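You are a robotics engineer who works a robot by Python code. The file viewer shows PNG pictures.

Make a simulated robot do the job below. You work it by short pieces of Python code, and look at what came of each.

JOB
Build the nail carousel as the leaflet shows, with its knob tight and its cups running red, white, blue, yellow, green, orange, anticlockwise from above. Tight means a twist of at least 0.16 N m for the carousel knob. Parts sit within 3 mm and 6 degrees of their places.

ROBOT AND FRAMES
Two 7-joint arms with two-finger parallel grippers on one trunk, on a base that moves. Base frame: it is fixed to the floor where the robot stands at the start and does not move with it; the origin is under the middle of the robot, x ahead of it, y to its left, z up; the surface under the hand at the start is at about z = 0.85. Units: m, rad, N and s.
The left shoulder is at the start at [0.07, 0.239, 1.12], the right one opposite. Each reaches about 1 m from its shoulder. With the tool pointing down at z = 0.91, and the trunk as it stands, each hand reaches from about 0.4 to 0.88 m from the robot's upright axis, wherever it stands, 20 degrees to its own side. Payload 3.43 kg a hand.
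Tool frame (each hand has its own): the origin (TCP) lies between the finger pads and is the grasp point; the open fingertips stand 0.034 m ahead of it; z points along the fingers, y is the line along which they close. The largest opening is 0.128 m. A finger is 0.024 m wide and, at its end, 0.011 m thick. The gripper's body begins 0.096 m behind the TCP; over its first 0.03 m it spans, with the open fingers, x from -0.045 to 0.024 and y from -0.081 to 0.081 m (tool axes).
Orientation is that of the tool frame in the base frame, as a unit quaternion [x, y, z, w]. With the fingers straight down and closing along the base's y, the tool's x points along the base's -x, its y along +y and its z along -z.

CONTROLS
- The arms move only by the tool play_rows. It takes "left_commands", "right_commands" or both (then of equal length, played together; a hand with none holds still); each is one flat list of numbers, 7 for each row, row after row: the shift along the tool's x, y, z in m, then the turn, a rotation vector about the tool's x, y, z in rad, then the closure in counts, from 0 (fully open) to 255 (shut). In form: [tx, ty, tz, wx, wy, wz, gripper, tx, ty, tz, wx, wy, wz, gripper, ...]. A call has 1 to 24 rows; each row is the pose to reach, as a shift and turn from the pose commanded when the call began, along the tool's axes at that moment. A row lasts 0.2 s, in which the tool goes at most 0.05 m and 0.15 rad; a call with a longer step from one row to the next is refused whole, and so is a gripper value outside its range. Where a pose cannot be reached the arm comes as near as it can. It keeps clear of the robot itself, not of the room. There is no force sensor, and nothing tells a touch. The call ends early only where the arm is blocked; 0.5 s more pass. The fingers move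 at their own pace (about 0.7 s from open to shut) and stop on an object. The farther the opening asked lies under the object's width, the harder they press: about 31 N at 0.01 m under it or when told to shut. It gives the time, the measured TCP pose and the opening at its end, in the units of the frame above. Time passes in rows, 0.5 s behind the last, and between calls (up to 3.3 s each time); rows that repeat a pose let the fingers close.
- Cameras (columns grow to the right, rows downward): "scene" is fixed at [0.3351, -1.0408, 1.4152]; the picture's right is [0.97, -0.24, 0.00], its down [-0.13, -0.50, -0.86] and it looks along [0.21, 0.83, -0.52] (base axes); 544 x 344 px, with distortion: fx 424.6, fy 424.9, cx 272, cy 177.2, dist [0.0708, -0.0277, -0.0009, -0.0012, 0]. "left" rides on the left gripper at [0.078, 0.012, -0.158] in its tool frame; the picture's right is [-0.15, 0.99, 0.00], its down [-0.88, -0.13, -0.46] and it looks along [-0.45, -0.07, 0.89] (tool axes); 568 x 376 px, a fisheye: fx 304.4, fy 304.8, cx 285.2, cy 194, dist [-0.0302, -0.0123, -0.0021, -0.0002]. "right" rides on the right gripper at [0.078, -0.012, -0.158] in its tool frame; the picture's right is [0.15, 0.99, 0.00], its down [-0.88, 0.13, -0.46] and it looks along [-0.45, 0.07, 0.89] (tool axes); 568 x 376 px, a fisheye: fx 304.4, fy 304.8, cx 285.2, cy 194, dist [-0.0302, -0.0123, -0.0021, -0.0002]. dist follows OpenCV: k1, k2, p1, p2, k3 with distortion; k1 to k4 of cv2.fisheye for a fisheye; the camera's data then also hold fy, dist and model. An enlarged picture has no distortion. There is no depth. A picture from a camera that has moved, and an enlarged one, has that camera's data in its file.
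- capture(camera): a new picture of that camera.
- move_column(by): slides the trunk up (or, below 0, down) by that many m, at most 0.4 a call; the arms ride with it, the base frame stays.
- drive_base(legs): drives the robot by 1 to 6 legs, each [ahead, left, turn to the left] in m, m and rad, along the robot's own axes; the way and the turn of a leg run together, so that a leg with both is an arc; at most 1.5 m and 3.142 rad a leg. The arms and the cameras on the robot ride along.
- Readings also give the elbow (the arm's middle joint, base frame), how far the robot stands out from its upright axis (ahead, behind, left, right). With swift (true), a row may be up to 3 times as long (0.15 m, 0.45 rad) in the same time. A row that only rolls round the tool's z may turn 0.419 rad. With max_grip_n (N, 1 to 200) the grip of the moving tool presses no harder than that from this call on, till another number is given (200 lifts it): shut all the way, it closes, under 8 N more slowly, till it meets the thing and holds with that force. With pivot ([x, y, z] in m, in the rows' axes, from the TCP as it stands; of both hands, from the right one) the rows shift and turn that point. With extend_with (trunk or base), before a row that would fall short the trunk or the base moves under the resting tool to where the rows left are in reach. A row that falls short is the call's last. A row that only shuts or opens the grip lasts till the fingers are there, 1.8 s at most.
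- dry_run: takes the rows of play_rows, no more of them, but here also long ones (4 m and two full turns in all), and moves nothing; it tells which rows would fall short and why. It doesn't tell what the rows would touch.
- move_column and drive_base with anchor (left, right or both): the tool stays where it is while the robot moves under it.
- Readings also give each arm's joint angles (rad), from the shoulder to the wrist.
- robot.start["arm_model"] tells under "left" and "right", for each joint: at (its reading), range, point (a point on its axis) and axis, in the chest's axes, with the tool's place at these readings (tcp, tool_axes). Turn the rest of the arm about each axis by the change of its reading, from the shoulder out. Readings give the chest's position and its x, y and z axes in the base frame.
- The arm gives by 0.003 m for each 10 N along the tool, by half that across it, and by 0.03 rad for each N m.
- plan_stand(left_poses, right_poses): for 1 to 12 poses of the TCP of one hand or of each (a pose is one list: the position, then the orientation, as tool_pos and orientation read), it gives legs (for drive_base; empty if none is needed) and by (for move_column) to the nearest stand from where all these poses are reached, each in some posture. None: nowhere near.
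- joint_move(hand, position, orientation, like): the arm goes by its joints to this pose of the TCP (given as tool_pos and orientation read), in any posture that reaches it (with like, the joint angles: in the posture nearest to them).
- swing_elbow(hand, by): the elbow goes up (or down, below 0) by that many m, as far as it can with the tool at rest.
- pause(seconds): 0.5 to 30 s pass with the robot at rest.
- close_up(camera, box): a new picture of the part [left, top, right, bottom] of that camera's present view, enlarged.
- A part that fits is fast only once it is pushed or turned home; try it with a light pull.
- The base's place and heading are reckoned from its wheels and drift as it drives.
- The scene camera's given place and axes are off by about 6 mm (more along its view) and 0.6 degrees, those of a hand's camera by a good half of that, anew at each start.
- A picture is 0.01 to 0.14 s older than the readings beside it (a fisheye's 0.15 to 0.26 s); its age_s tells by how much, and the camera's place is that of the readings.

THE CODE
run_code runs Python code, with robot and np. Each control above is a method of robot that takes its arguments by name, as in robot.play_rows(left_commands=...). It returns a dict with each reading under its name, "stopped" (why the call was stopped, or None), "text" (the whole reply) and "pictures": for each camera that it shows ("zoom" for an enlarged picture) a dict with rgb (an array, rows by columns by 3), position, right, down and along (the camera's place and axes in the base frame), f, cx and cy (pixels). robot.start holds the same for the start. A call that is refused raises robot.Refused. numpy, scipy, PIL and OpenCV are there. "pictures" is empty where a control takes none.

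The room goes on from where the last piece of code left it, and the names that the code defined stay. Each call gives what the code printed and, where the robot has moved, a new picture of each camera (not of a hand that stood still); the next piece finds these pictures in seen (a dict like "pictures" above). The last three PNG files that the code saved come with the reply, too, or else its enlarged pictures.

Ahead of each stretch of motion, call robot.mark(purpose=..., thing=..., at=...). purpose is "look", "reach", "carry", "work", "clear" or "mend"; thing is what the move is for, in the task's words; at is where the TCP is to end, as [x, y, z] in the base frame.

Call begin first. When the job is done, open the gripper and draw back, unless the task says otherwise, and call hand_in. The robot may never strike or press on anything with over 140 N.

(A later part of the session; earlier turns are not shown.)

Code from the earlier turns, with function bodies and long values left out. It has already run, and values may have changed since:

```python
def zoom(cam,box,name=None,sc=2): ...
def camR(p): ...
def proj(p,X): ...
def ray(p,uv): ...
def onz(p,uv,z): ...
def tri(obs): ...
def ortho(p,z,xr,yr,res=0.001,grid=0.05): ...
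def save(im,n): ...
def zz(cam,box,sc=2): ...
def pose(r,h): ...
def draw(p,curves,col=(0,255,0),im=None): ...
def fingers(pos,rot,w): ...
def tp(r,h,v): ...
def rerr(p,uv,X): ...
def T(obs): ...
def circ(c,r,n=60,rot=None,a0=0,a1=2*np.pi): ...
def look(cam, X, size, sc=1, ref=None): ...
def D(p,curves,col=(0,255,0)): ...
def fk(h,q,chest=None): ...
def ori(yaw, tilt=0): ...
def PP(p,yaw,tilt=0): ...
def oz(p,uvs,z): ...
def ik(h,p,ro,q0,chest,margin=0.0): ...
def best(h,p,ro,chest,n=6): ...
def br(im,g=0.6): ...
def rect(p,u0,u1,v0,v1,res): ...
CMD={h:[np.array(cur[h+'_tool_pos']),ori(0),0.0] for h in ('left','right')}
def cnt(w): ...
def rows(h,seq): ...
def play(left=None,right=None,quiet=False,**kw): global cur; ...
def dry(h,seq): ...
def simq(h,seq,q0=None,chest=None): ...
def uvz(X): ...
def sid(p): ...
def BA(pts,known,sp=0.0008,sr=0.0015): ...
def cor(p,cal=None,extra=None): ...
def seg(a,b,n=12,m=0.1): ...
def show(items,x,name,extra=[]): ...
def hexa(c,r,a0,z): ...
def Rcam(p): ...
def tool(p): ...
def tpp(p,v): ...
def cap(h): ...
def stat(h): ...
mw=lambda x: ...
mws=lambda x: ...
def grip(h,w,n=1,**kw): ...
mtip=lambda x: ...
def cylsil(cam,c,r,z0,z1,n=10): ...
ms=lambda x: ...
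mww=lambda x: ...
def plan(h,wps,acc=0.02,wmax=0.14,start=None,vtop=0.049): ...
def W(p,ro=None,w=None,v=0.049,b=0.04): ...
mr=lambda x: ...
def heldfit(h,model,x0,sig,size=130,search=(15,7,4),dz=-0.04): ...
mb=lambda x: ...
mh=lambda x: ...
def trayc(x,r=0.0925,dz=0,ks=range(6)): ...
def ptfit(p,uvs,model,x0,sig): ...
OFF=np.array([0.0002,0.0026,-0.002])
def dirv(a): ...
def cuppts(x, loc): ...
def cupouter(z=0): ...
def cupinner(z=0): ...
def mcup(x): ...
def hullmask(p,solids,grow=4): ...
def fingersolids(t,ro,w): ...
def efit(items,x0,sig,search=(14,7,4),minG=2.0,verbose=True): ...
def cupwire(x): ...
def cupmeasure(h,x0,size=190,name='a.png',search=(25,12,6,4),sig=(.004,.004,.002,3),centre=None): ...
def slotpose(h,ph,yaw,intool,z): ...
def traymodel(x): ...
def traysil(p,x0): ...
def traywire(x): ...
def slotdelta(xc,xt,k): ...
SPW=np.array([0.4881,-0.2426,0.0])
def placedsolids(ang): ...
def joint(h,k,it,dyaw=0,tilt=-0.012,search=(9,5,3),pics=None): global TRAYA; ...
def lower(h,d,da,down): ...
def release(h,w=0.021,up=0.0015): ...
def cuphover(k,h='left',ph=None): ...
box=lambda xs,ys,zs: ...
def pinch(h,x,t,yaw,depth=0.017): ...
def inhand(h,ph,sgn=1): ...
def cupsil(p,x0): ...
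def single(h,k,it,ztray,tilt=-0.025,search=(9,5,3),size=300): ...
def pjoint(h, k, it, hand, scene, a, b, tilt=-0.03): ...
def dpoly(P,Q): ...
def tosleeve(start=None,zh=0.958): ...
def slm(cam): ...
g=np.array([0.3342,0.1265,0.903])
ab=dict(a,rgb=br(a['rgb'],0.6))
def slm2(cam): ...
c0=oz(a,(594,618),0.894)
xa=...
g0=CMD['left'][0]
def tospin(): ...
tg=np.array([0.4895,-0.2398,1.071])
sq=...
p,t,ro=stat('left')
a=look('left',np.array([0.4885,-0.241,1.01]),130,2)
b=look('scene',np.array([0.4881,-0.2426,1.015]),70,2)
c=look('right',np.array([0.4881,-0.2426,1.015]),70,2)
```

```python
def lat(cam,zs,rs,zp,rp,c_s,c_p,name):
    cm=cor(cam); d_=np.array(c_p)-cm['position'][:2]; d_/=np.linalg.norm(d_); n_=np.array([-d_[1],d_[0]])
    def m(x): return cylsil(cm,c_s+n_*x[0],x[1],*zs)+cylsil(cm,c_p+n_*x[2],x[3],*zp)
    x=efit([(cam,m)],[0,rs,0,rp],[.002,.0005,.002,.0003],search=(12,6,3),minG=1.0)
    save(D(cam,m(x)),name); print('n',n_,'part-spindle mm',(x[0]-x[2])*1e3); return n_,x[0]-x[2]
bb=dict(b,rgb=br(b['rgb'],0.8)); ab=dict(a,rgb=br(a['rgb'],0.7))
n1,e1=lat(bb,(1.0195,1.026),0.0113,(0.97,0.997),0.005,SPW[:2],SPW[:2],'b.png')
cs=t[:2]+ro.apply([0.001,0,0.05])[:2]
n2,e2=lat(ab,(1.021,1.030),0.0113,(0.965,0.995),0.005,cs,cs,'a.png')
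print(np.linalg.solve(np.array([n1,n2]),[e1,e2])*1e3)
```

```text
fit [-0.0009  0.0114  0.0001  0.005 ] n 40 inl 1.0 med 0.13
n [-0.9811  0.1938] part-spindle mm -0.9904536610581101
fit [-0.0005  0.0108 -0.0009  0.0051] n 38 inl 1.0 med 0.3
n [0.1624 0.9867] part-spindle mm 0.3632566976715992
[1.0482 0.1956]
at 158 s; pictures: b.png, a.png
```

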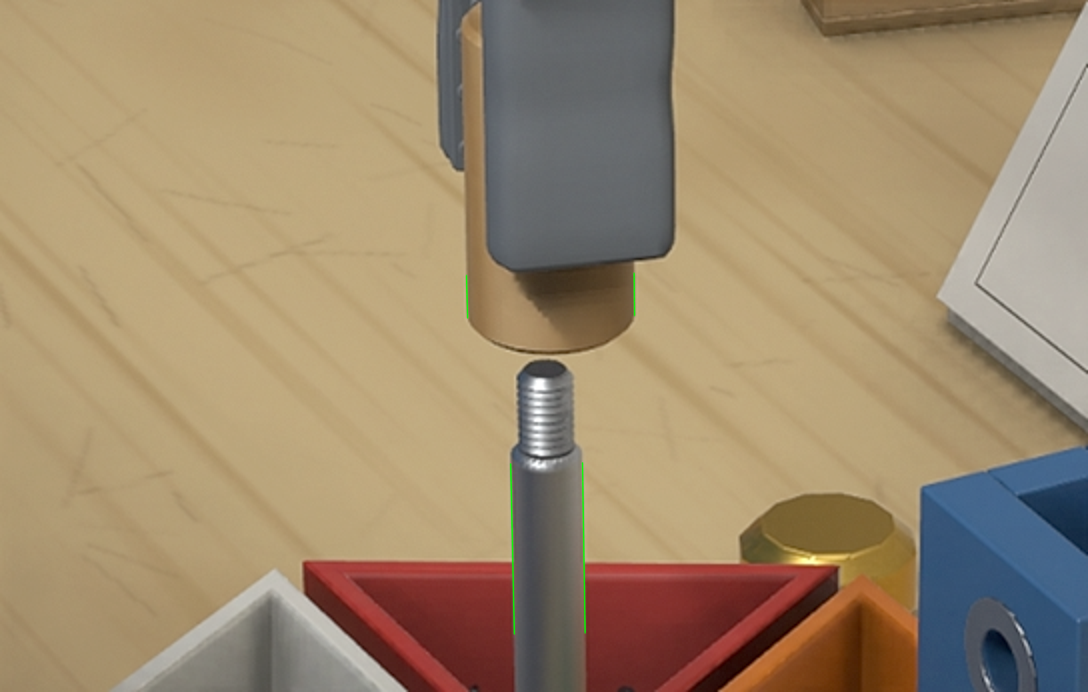

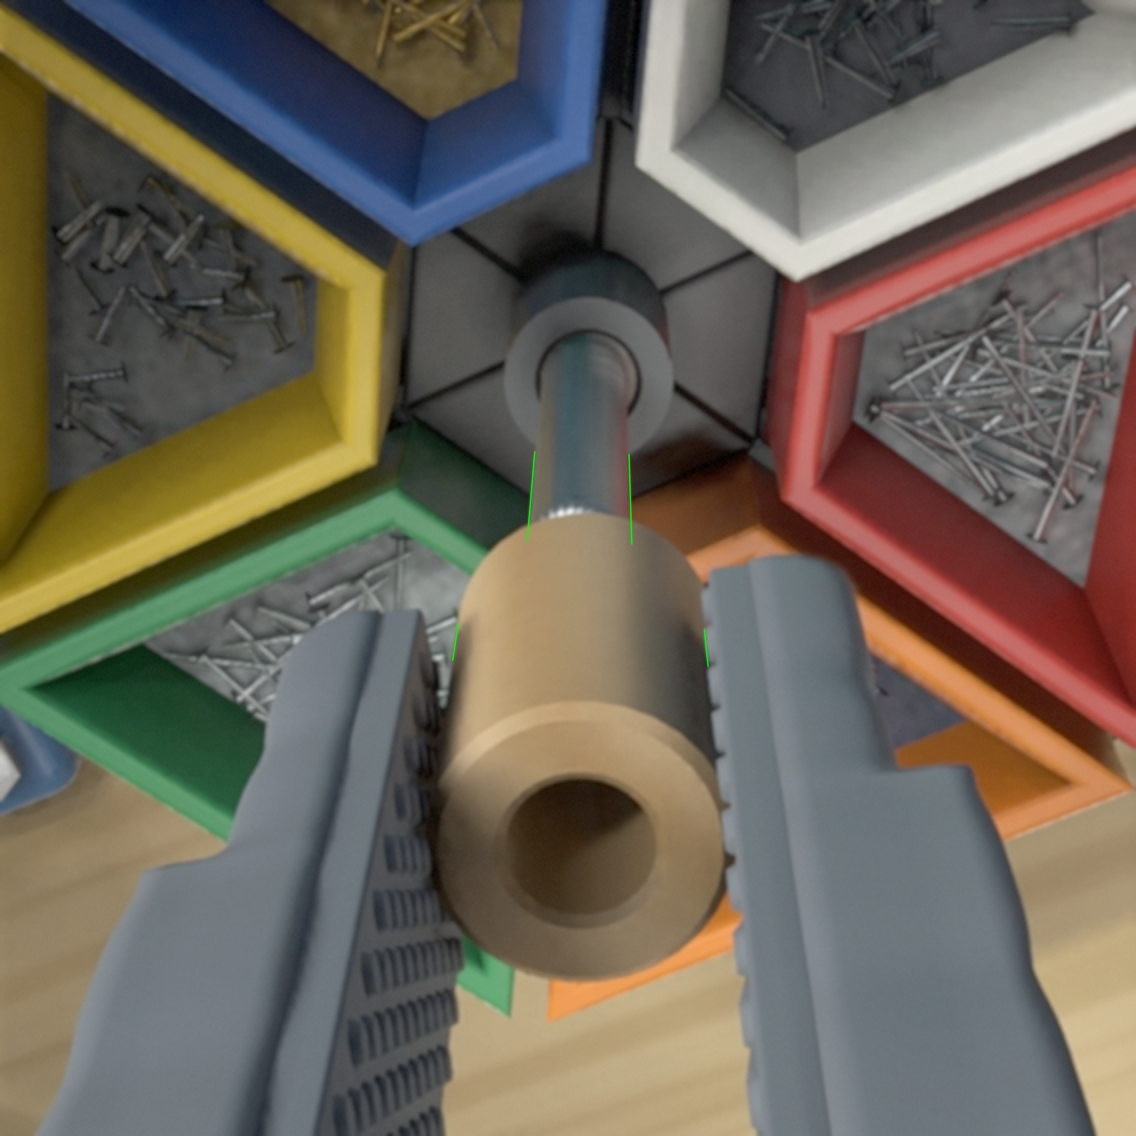

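```python
xy=tg[:2]+[-0.0010,-0.0003]
robot.mark(purpose='carry',thing='wooden sleeve',at=[float(xy[0]),float(xy[1]),0.9895])
sq=plan('left',[W([*xy,1.067],v=0.004,b=0.001),W([*xy,1.046],v=0.006,b=0),W([*xy,0.999],v=0.014,b=0),W([*xy,0.9895],v=0.005)])
play(left=sq)
p,t,ro=stat('left')
a=look('left',np.array([0.4885,-0.241,0.97]),130,2); b=look('scene',np.array([0.4881,-0.2426,0.965]),80,2); c=look('right',np.array([0.4881,-0.2426,0.96]),70,2)
save(br(a['rgb'],0.7),'a.png');save(br(b['rgb'],0.8),'b.png');save(br(c['rgb'],0.8),'c.png')
```

```text
["left joints allow a turn about the tool's z of: [4.712, -1.571]"]
left rows 11 at [ 0.4885 -0.2414  0.9914] err mm [ 0.  -1.3  1.9] rot [ 2. -4.  0.] w 0.0218 q [1.363, -0.002, -1.693, 1.656, 1.346, -1.471, 1.684] chest z 1.3613
left camTCP [ 0.4876 -0.2416  0.9905] -cmd mm [-0.9 -1.5  1. ] rot [ 4.7 -0.9  1.3]
at 161 s; pictures: scene, left, a.png, b.png, c.png
```

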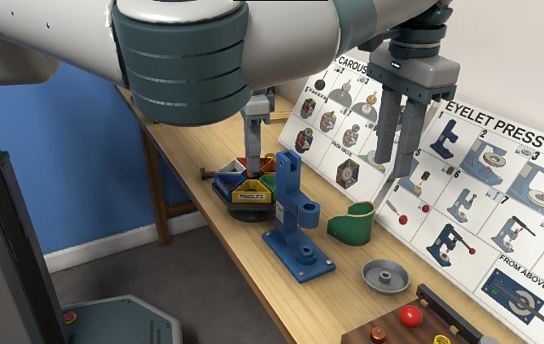

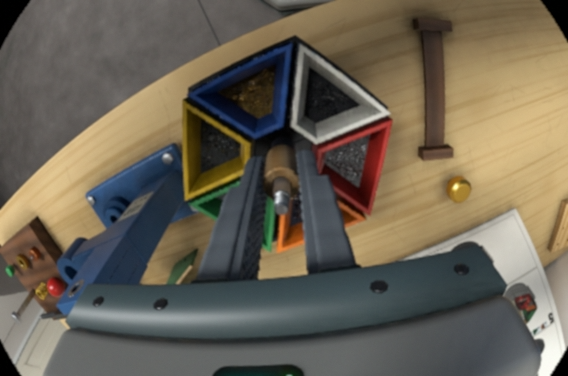

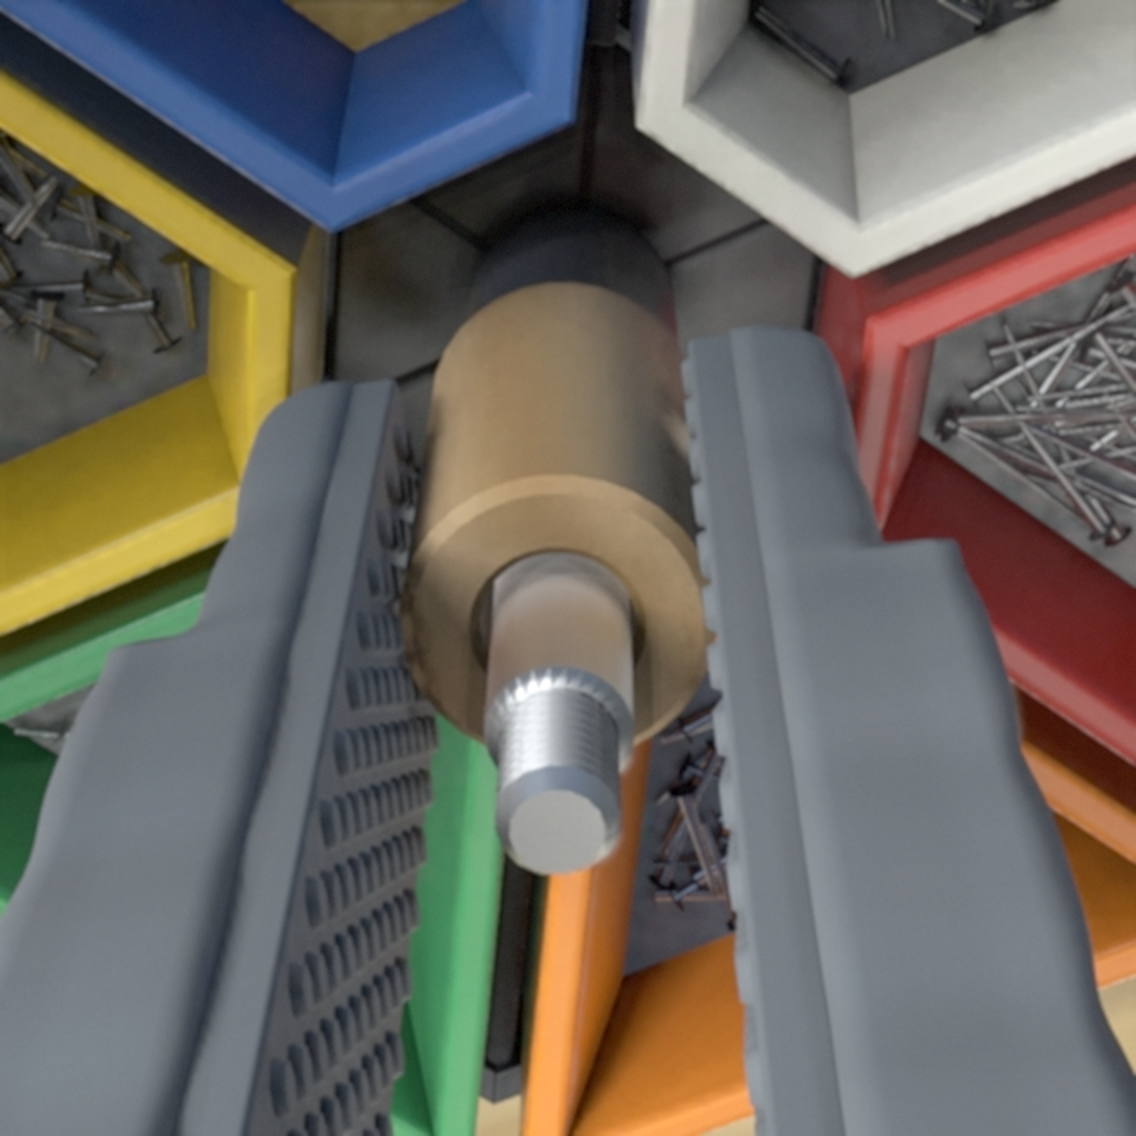

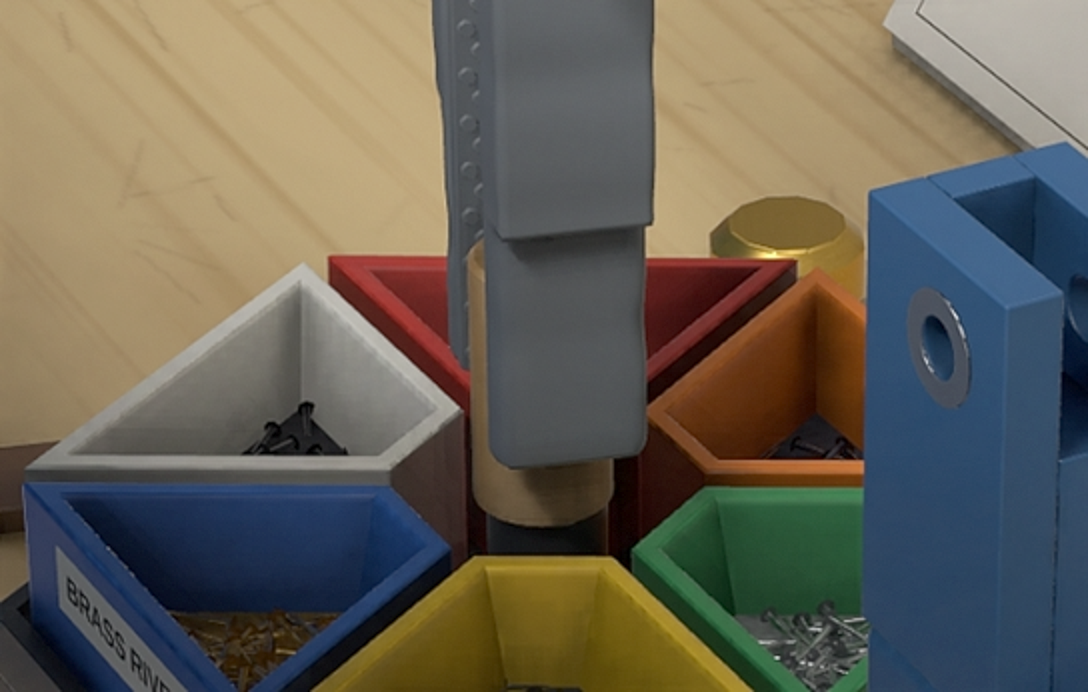

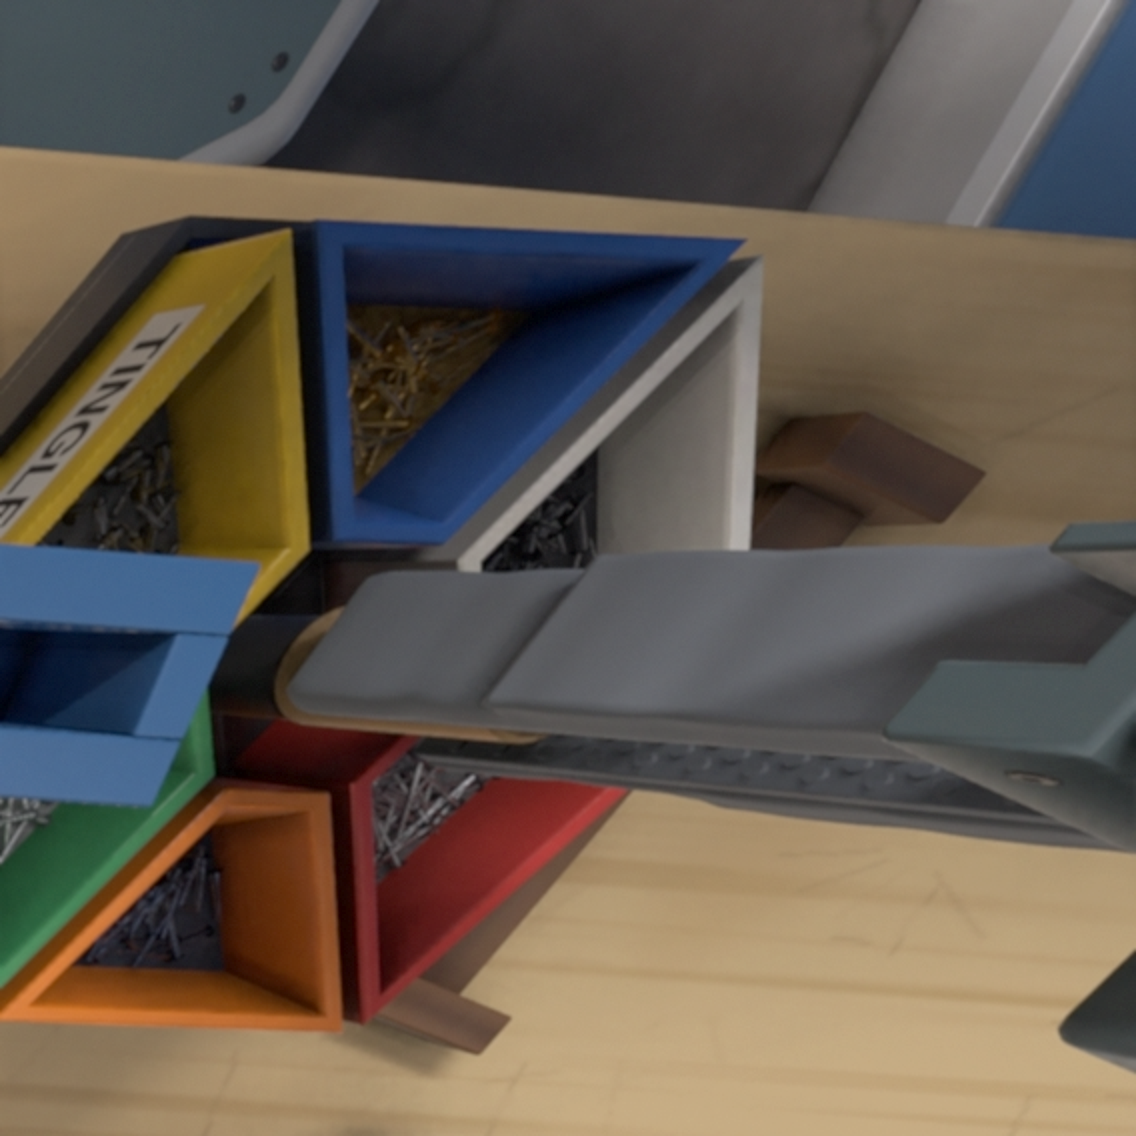

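```python
tipL=oz(a,(558,830),1.0108); print('tip',tipL,'in tool',ro.inv().apply(tipL-t), 'cmd',CMD['left'][0])
p0=CMD['left'][0]
KN=np.array([0.5769,-0.0453,0.874])+OFF; DI=np.array([0.6766,-0.5292,0.865])+OFF
WAITL=np.array([0.575,-0.005,1.10])
sl=plan('left',[W(p0+[0,0,0.075],b=0.02),W(WAITL,ori(0),w=0.045)],start=(p0+[0,0,0.001],ori(0),cnt(0.036)))
sr=plan('right',[W([DI[0],DI[1],1.0],ori(10),b=0.05),W([DI[0],DI[1],0.93],ori(10),v=0.03)])
dry('left',sl); dry('right',sr)
for s_,q in zip(sr,simq('right',sr)): print(s_[0],q[0].round(2),np.round(q[1],4))
s=look('scene',np.array([0.6766,-0.5292,0.86]),70,2); save(s['rgb'],'s.png')
s2=look('right',np.array([0.6766,-0.5292,0.86]),110,2); save(s2['rgb'],'s2.png')
s3=look('scene',np.array([0.74,-0.12,0.99]),130,2); save(s3['rgb'],'s3.png')
```

```text
tip [ 0.4869 -0.2413  1.0108] in tool [ 0.0007  0.0003 -0.0203] cmd [ 0.4885 -0.2401  0.9895]
left 9 every row is in reach
right 8 every row is in reach
[ 0.6516 -0.5298  1.1221] [ 1.41  0.94 -1.34  1.51  1.48 -1.67  0.38] 0.0
[ 0.6565 -0.5292  1.0983] [ 1.38  0.93 -1.35  1.49  1.46 -1.63  0.37] 0.0
[ 0.6646 -0.5282  1.0593] [ 1.33  0.9  -1.37  1.44  1.43 -1.57  0.35] 0.0
[ 0.6727 -0.5271  1.0179] [ 1.28  0.87 -1.39  1.38  1.4  -1.5   0.32] 0.0
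[ 0.676  -0.5267  0.9884] [ 1.24  0.85 -1.4   1.34  1.38 -1.45  0.31] 0.0
[ 0.6768 -0.5266  0.9615] [ 1.21  0.83 -1.4   1.3   1.37 -1.41  0.29] 0.0
[ 0.6768 -0.5266  0.9381] [ 1.18  0.82 -1.41  1.27  1.36 -1.37  0.28] 0.0
[ 0.6768 -0.5266  0.93  ] [ 1.17  0.81 -1.41  1.26  1.35 -1.36  0.27] 0.0
at 161 s; pictures: scene, s.png, s2.png, s3.png
```

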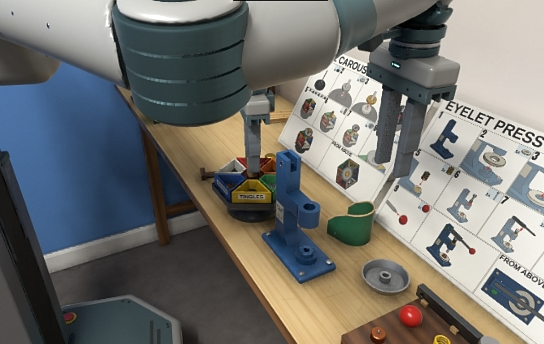

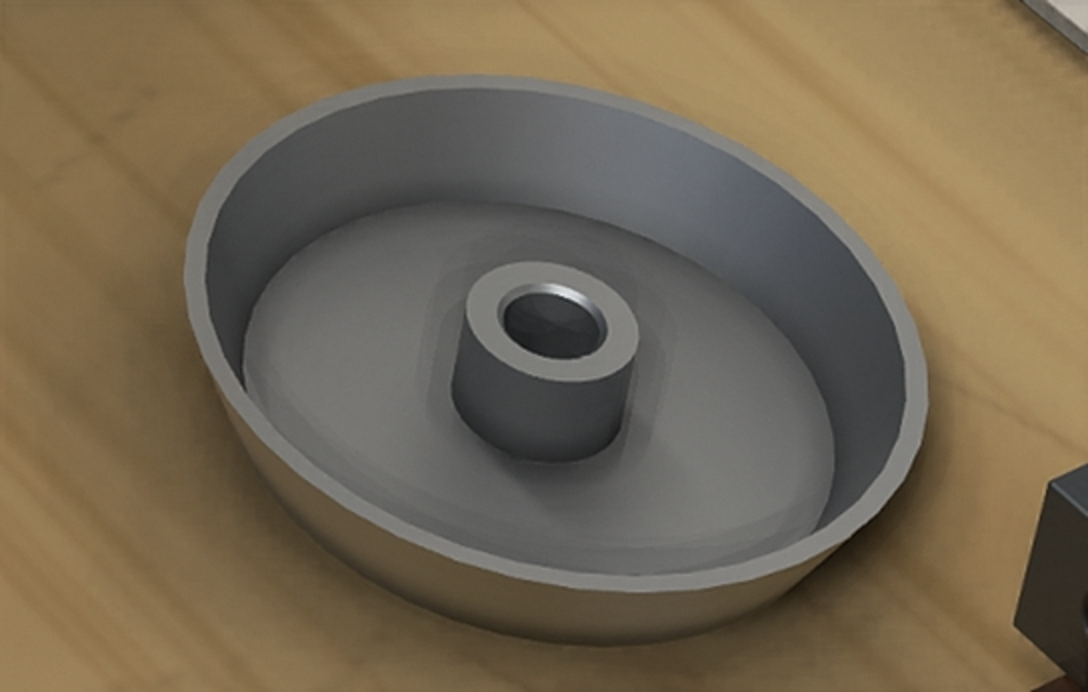

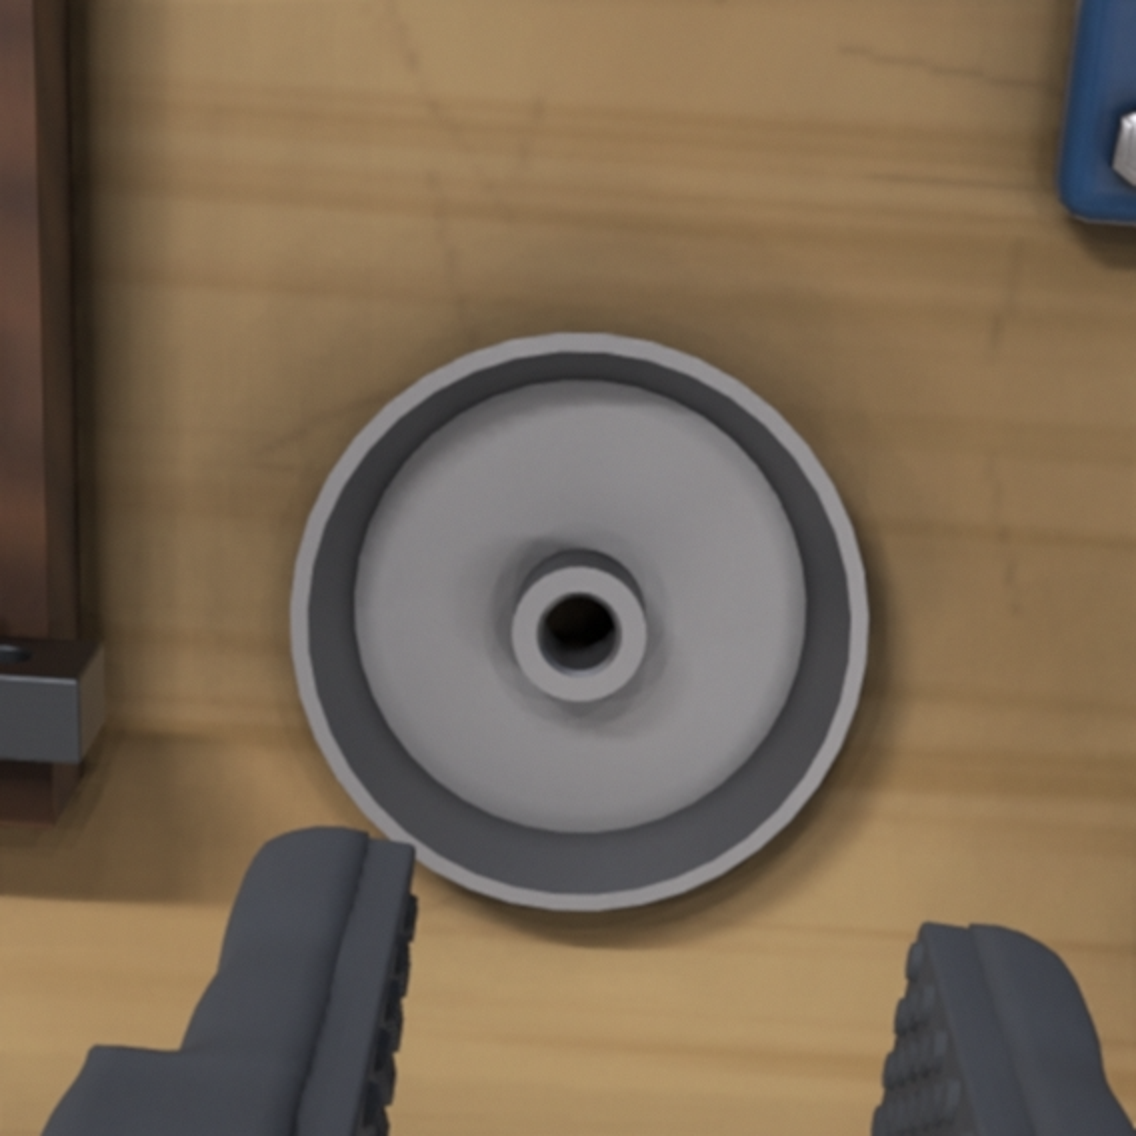

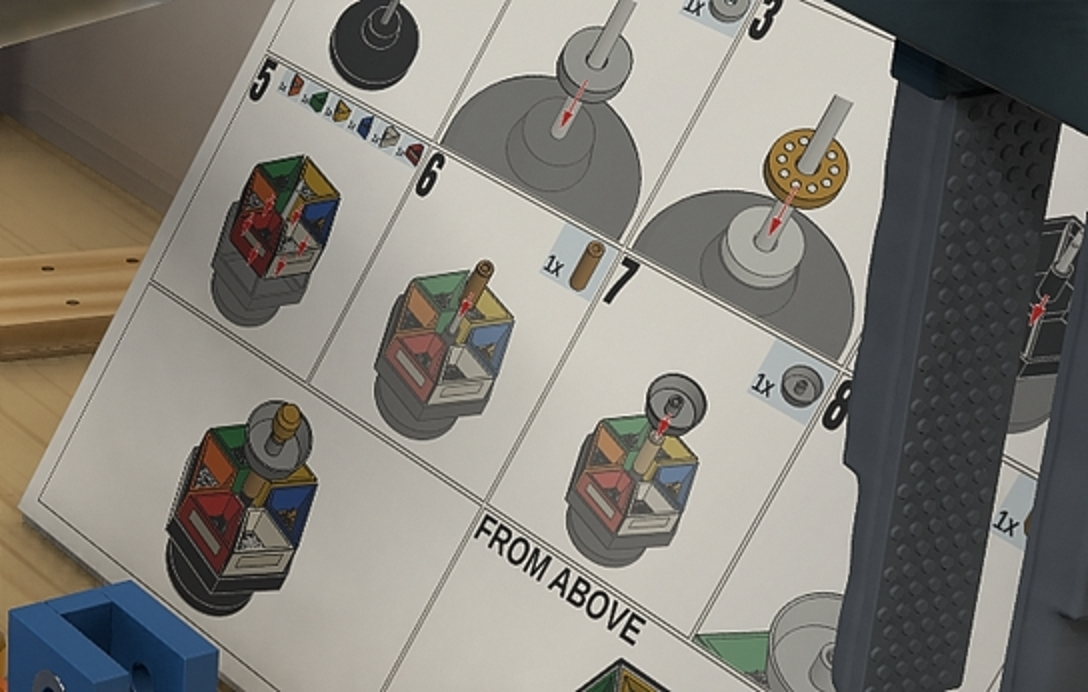

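```python
def dishm(cam):
    cm=cor(cam)
    def m(x):
        # x,y, zrim, r_out, r_in, zfloor, rfloor, zhub, rhub
        c_=np.array([x[0],x[1],0]); d_=cm['position'][:2]-x[:2]; an=np.arctan2(d_[1],d_[0])
        return [circ(c_+[0,0,x[2]],x[3]),circ(c_+[0,0,x[2]],x[4]),circ(c_+[0,0,x[5]],x[6],30,a0=an+1.6,a1=an+4.7),circ(c_+[0,0,x[7]],x[8],40),circ(c_+[0,0,x[5]],x[8],20,a0=an-1.2,a1=an+1.2)]
    return m
c1=oz(s,(552,322),0.866)
xs=efit([(s,dishm(s))],[c1[0],c1[1],0.866,0.043,0.0405,0.853,0.034,0.866,0.010],[.003,.003,.003,.002,.002,.0005,.002,.003,.0005],search=(12,6,3),minG=1.0)
save(D(s,dishm(s)(xs)),'s.png')
robot.mark(purpose='clear',thing='wooden sleeve',at=[float(v) for v in WAITL])
release('left',w=0.036,up=0.001)
sl=plan('left',[W(p0+[0,0,0.075],b=0.02),W(WAITL,ori(0),w=0.045)])
play(left=sl)
s4=look('scene',np.array([0.4881,-0.2426,0.965]),80,2); save(s4['rgb'],'s4.png')
```

```text
fit [ 0.6756 -0.5309  0.866   0.0427  0.0402  0.853   0.0343  0.866   0.0099] n 215 inl 0.99 med 0.24
open 0.0361
["left joints allow a turn about the tool's z of: [4.189, -1.571]"]
left rows 9 at [ 0.5761 -0.0073  1.0997] err mm [ 1.1 -2.3 -0.3] rot [ 2. -6.  0.] w 0.0448 q [1.52, 0.518, -1.569, 1.854, 1.515, -1.56, 1.335] chest z 1.3618
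at 164 s; pictures: scene, left, s.png, s4.png
```

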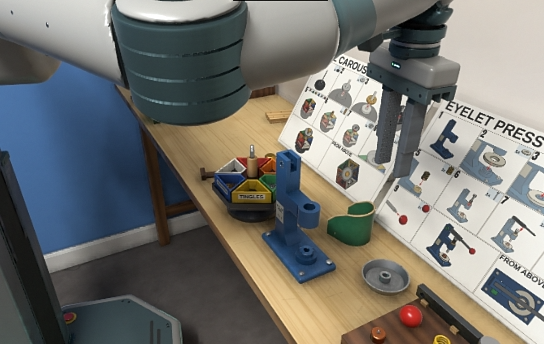

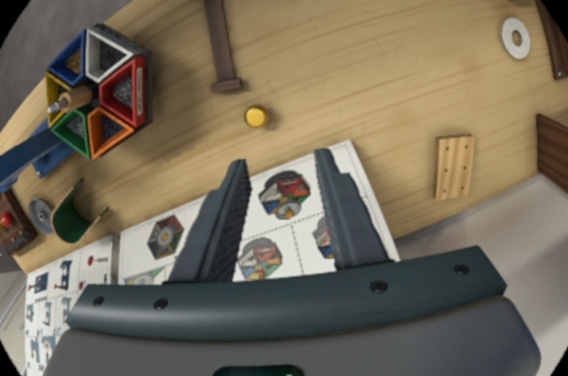

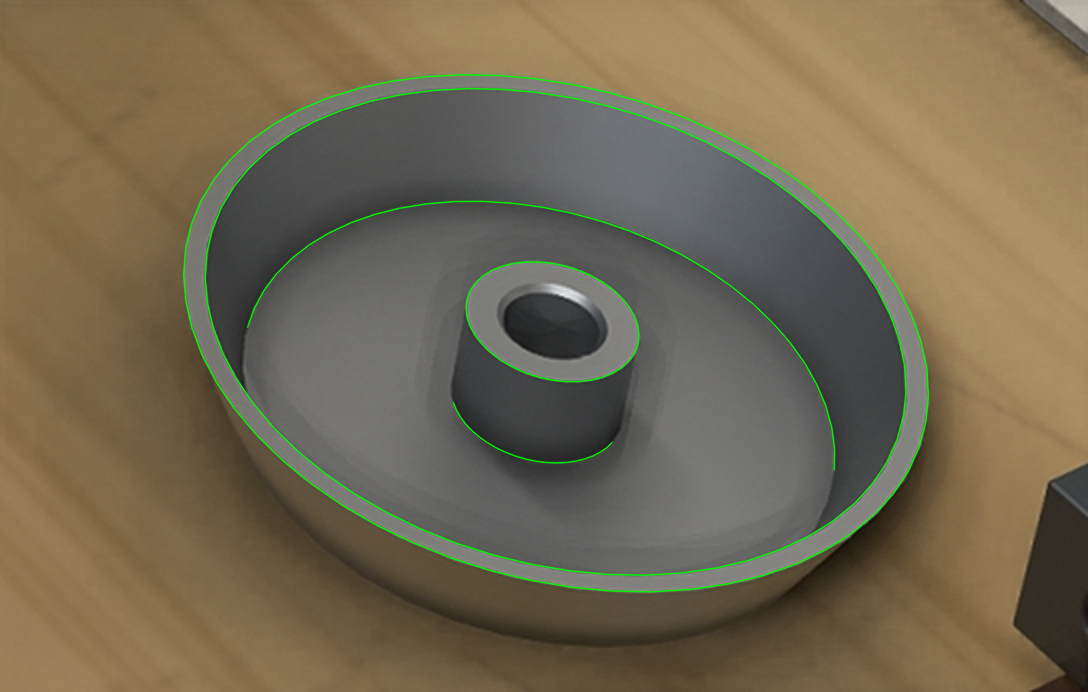

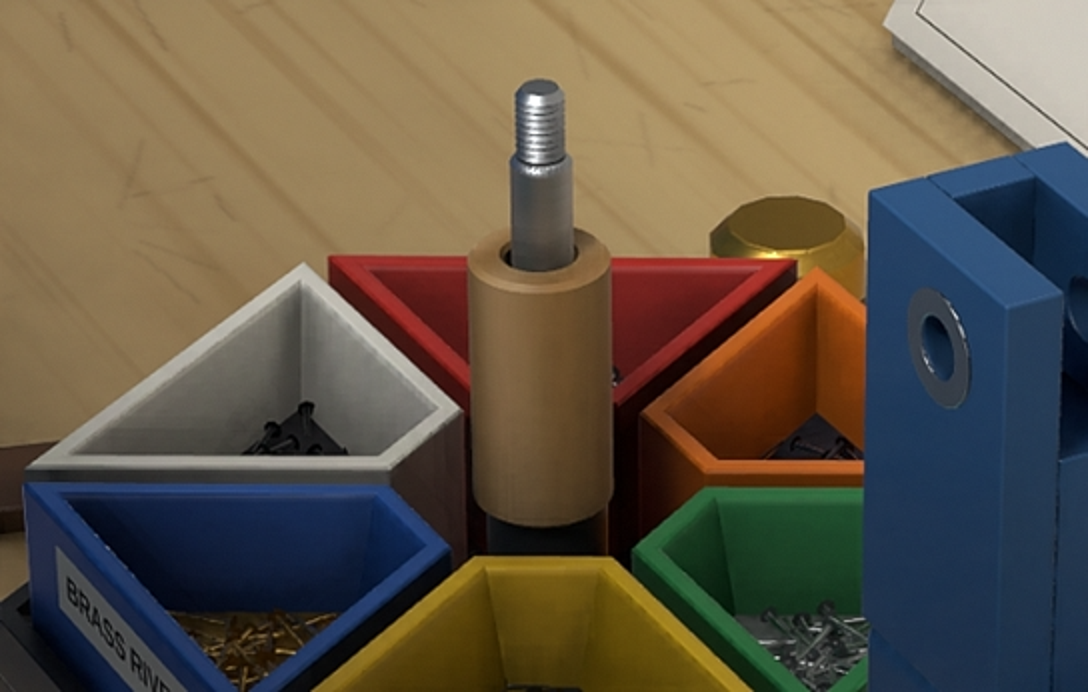

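```python
ref_base=look('scene',np.array([0.4881,-0.2426,0.885]),100,2)
ref_left=look('left',np.array([0.4881,-0.2426,0.99]),60,2); save(ref_left['rgb'],'rl.png')
DI=np.array([0.6762,-0.5297,0.865])+OFF
robot.mark(purpose='reach',thing='grey dish',at=[float(DI[0]),float(DI[1]),0.890])
sr=plan('right',[W([DI[0],DI[1],1.0],ori(10),b=0.05),W([DI[0],DI[1],0.918],ori(10),v=0.03)])
play(right=sr)
p,t,ro=stat('right')
a=look('right',np.array([0.6762,-0.5297,0.86]),150,2); save(br(a['rgb'],0.7),'a.png')
```

```text
["right joints allow a turn about the tool's z of: [2.793, -3.142]"]
right rows 8 at [ 0.6767 -0.5271  0.9178] err mm [ 0.3 -0.  -0.2] rot [4. 2. 4.] w 0.0345 q [1.143, 0.812, -1.389, 1.253, 1.335, -1.351, 0.264] chest z 1.3635
right camTCP [ 0.6768 -0.5266  0.9182] -cmd mm [0.4 0.5 0.2] rot [3.3 2.8 2.5]
at 166 s; pictures: scene, right, rl.png, a.png
```

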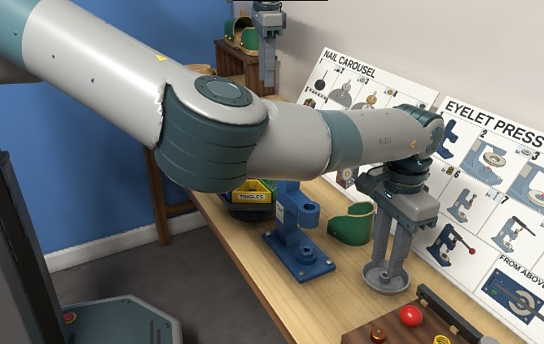

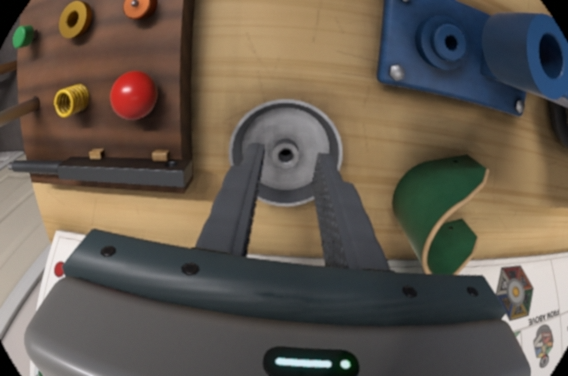

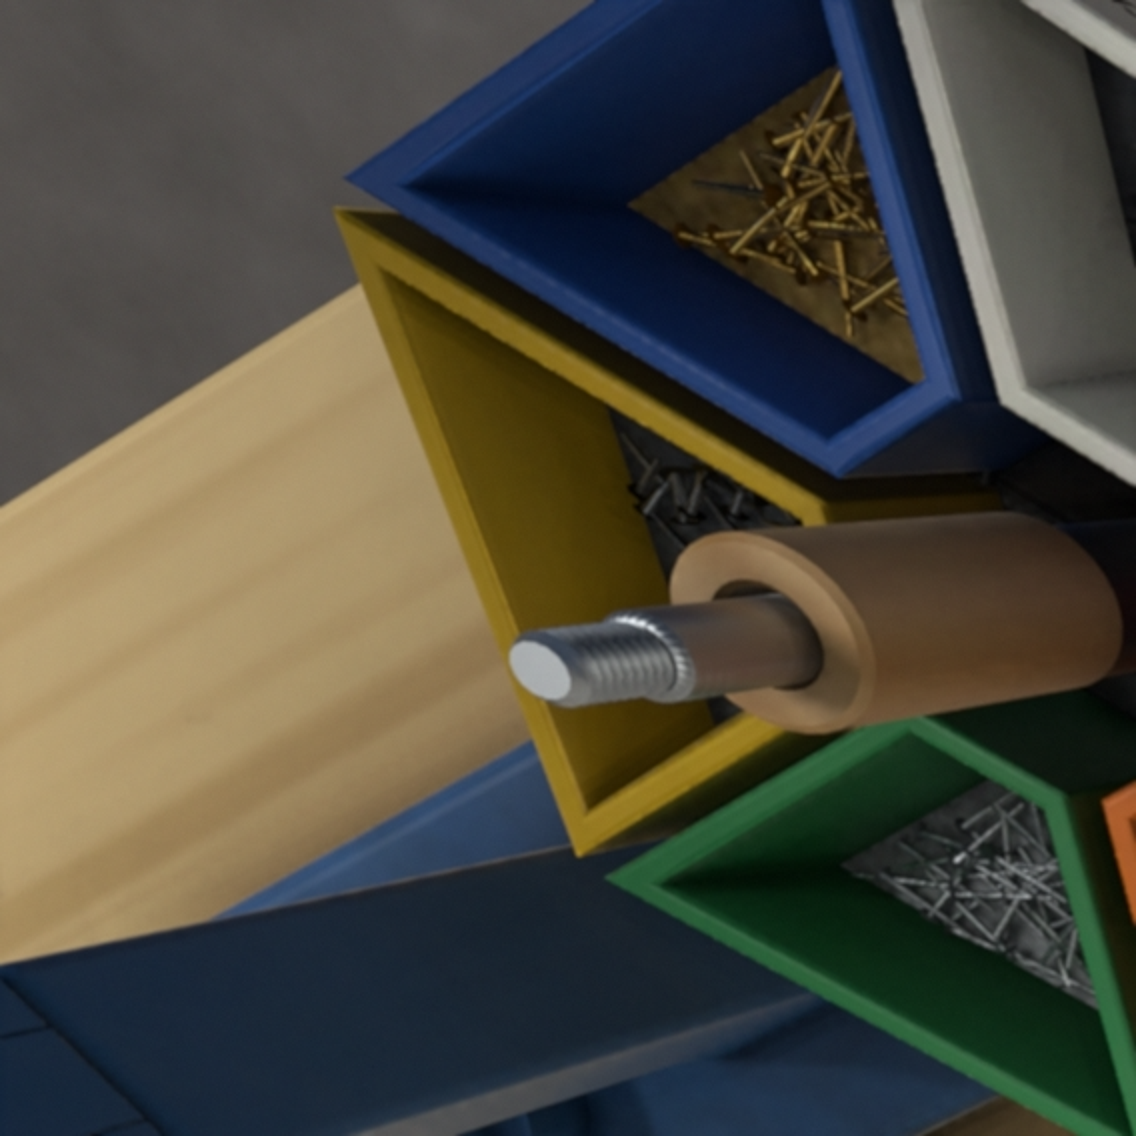

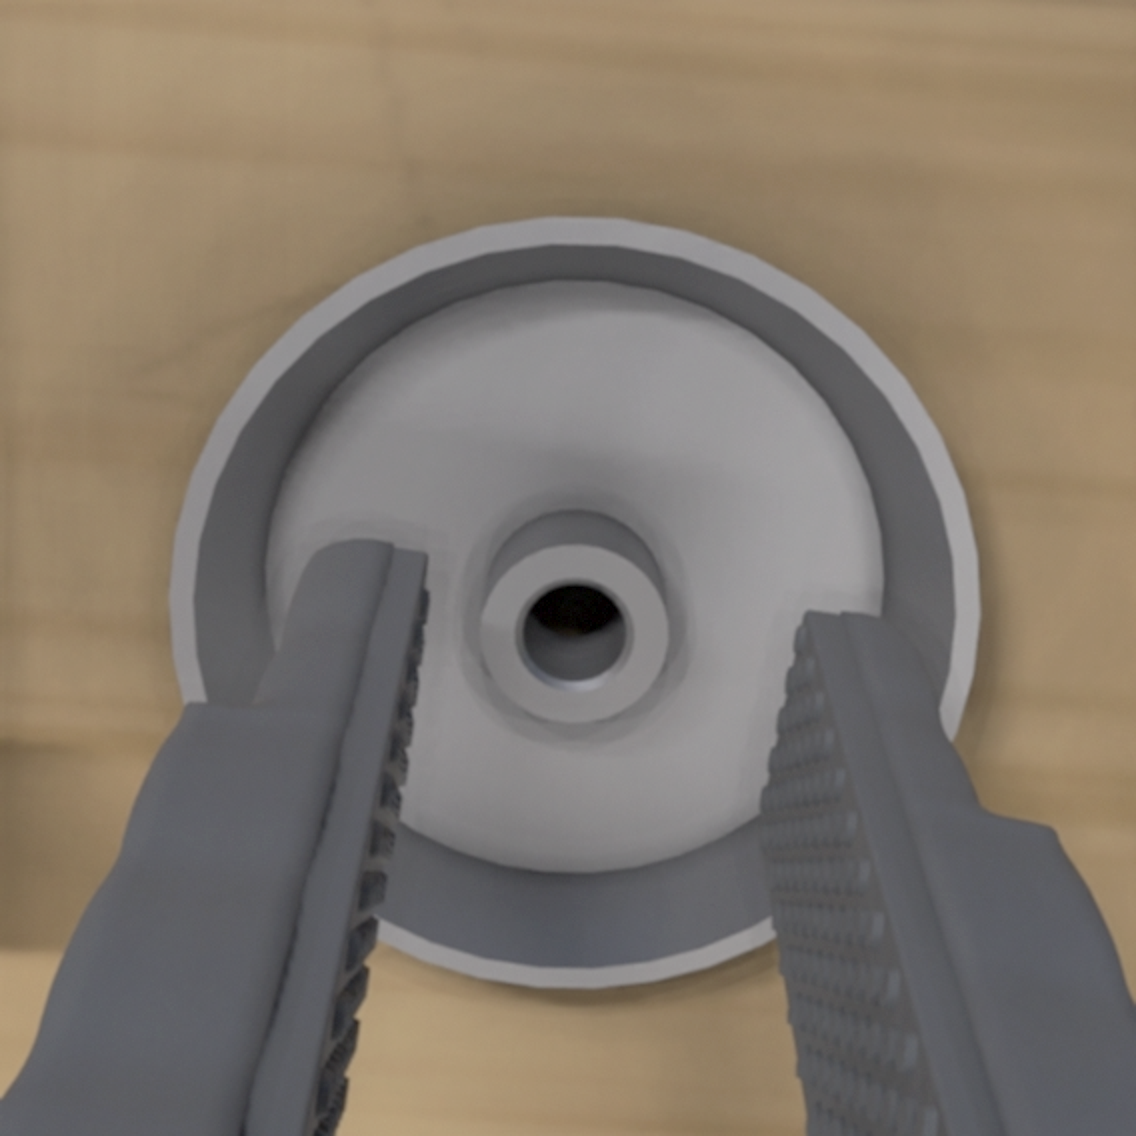

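```python
def dishp(cam,DH=0.013):
    cm=cor(cam)
    def m(x):
        c_=np.array([x[0],x[1],0]); d_=cm['position'][:2]-x[:2]; an=np.arctan2(d_[1],d_[0])
        return [circ(c_+[0,0,x[2]],0.0428,40,a0=an-1.7,a1=an+1.7),circ(c_+[0,0,x[2]],0.0428,10,a0=an+2.8,a1=an+3.5),circ(c_+[0,0,x[2]],0.0403,40,a0=an-1.7,a1=an+1.7),circ(c_+[0,0,x[2]-x[3]],0.0344,30,a0=an-1.3,a1=an+1.3),circ(c_+[0,0,x[2]-x[3]],0.0344,10,a0=an+2.7,a1=an+3.6),circ(c_+[0,0,x[2]],0.010,40)]
    return m
ab=dict(a,rgb=br(a['rgb'],0.7))
c0=oz(a,(575,633),0.865)
xd=efit([(ab,dishp(ab))],[c0[0],c0[1],0.865,0.013],[.003,.003,.004,.001],search=(10,5,3),minG=1.0)
print('rel',xd[:3]-t,'in tool',ro.inv().apply(xd[:3]-t))
save(D(ab,dishp(ab)(xd)+fingers(t,ro,0.0345)),'a.png')
b=look('scene',np.array([0.6762,-0.5297,0.875]),70,2)
save(D(b,dishm(b)(xs)+fingers(t,ro,0.0345)),'b.png')
```

```text
fit [ 0.6791 -0.5281  0.8624  0.0129] n 176 inl 0.98 med 0.43
rel [ 0.0024 -0.0015 -0.0558] in tool [-0.0022 -0.0021  0.0558]
at 166 s; pictures: a.png, b.png
```

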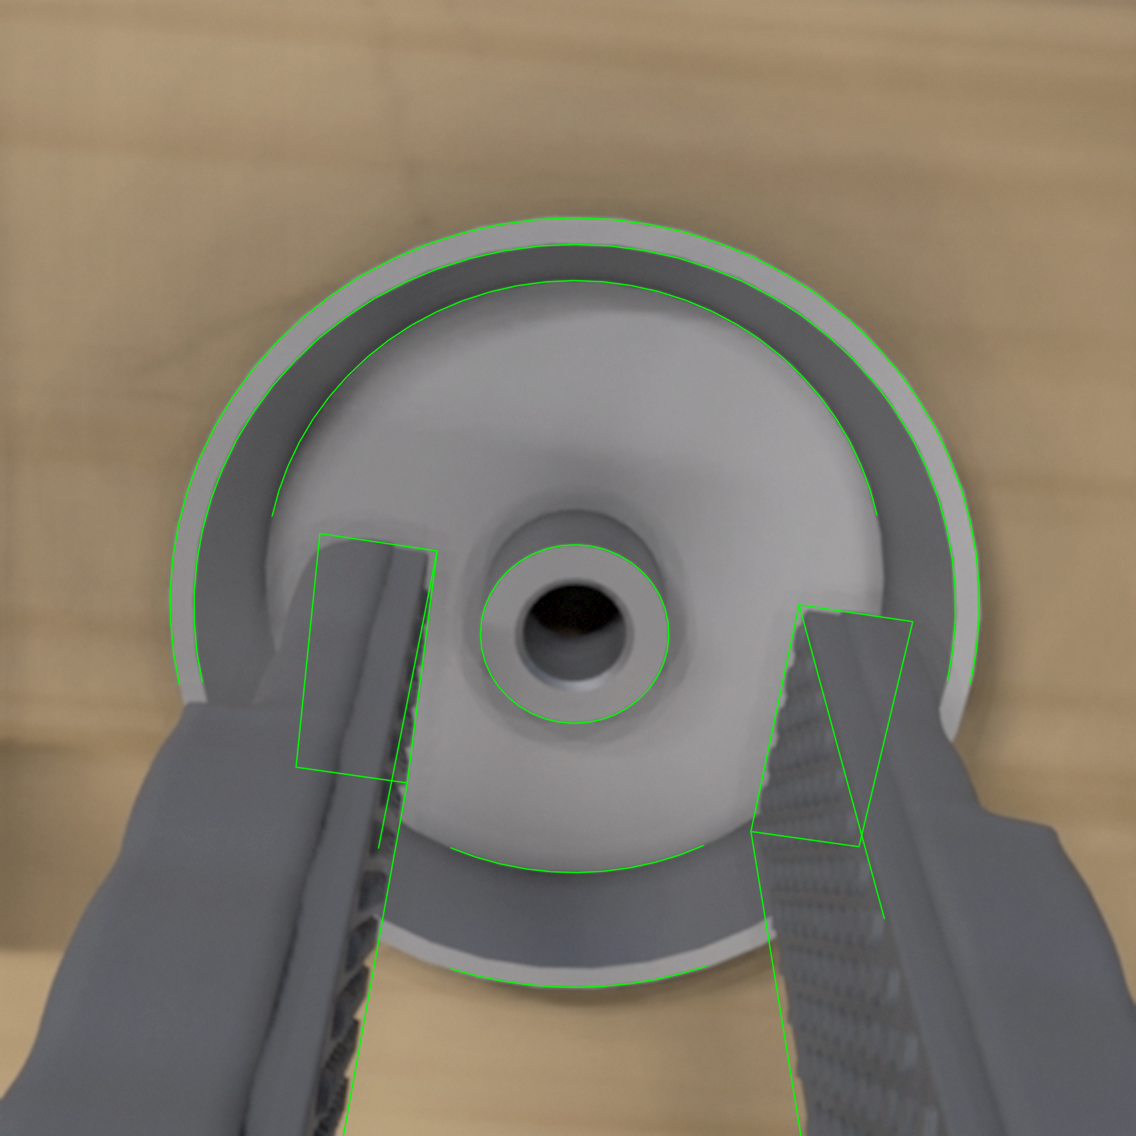

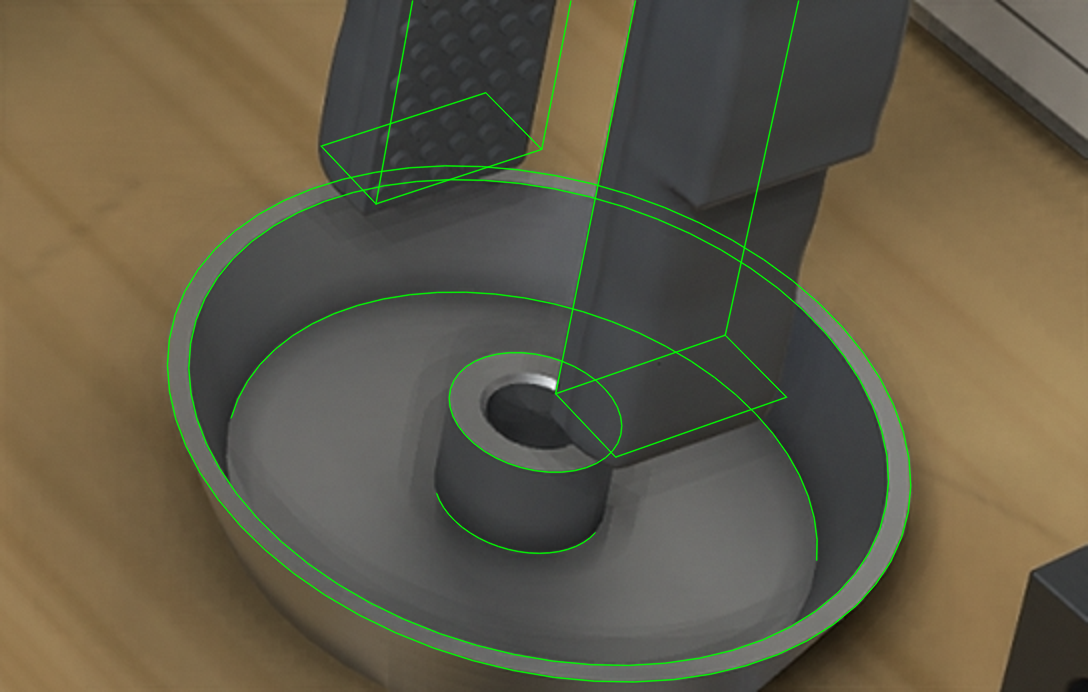

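```python
g=CMD['right'][0]+[0.0017,-0.0016,-0.029]
robot.mark(purpose='reach',thing='grey dish',at=[float(v) for v in g])
sq=plan('right',[W(g+[0,0,0.018],ori(10),w=0.031,b=0.004),W(g,v=0.010)])
play(right=sq+[(g,ori(10),255)],max_grip_n=30)
p,t,ro=stat('right')
a=look('right',np.array([0.6762,-0.5297,0.86]),160,2); b=look('scene',np.array([0.6762,-0.5297,0.87]),70,2)
ab=dict(a,rgb=br(a['rgb'],0.7)); save(ab['rgb'],'a.png'); save(br(b['rgb'],0.8),'b.png')
```

```text
["right joints allow a turn about the tool's z of: [2.793, -3.142]"]
right rows 5 at [ 0.6777 -0.5283  0.8885] err mm [-0.4  0.4 -0.5] rot [6. 5. 2.] w 0.0189 q [1.105, 0.784, -1.388, 1.192, 1.323, -1.309, 0.232] chest z 1.3635
right camTCP [ 0.677  -0.5282  0.8895] -cmd mm [-1.1  0.5  0.5] rot [5.4 4.  2. ]
at 168 s; pictures: scene, right, a.png, b.png
```

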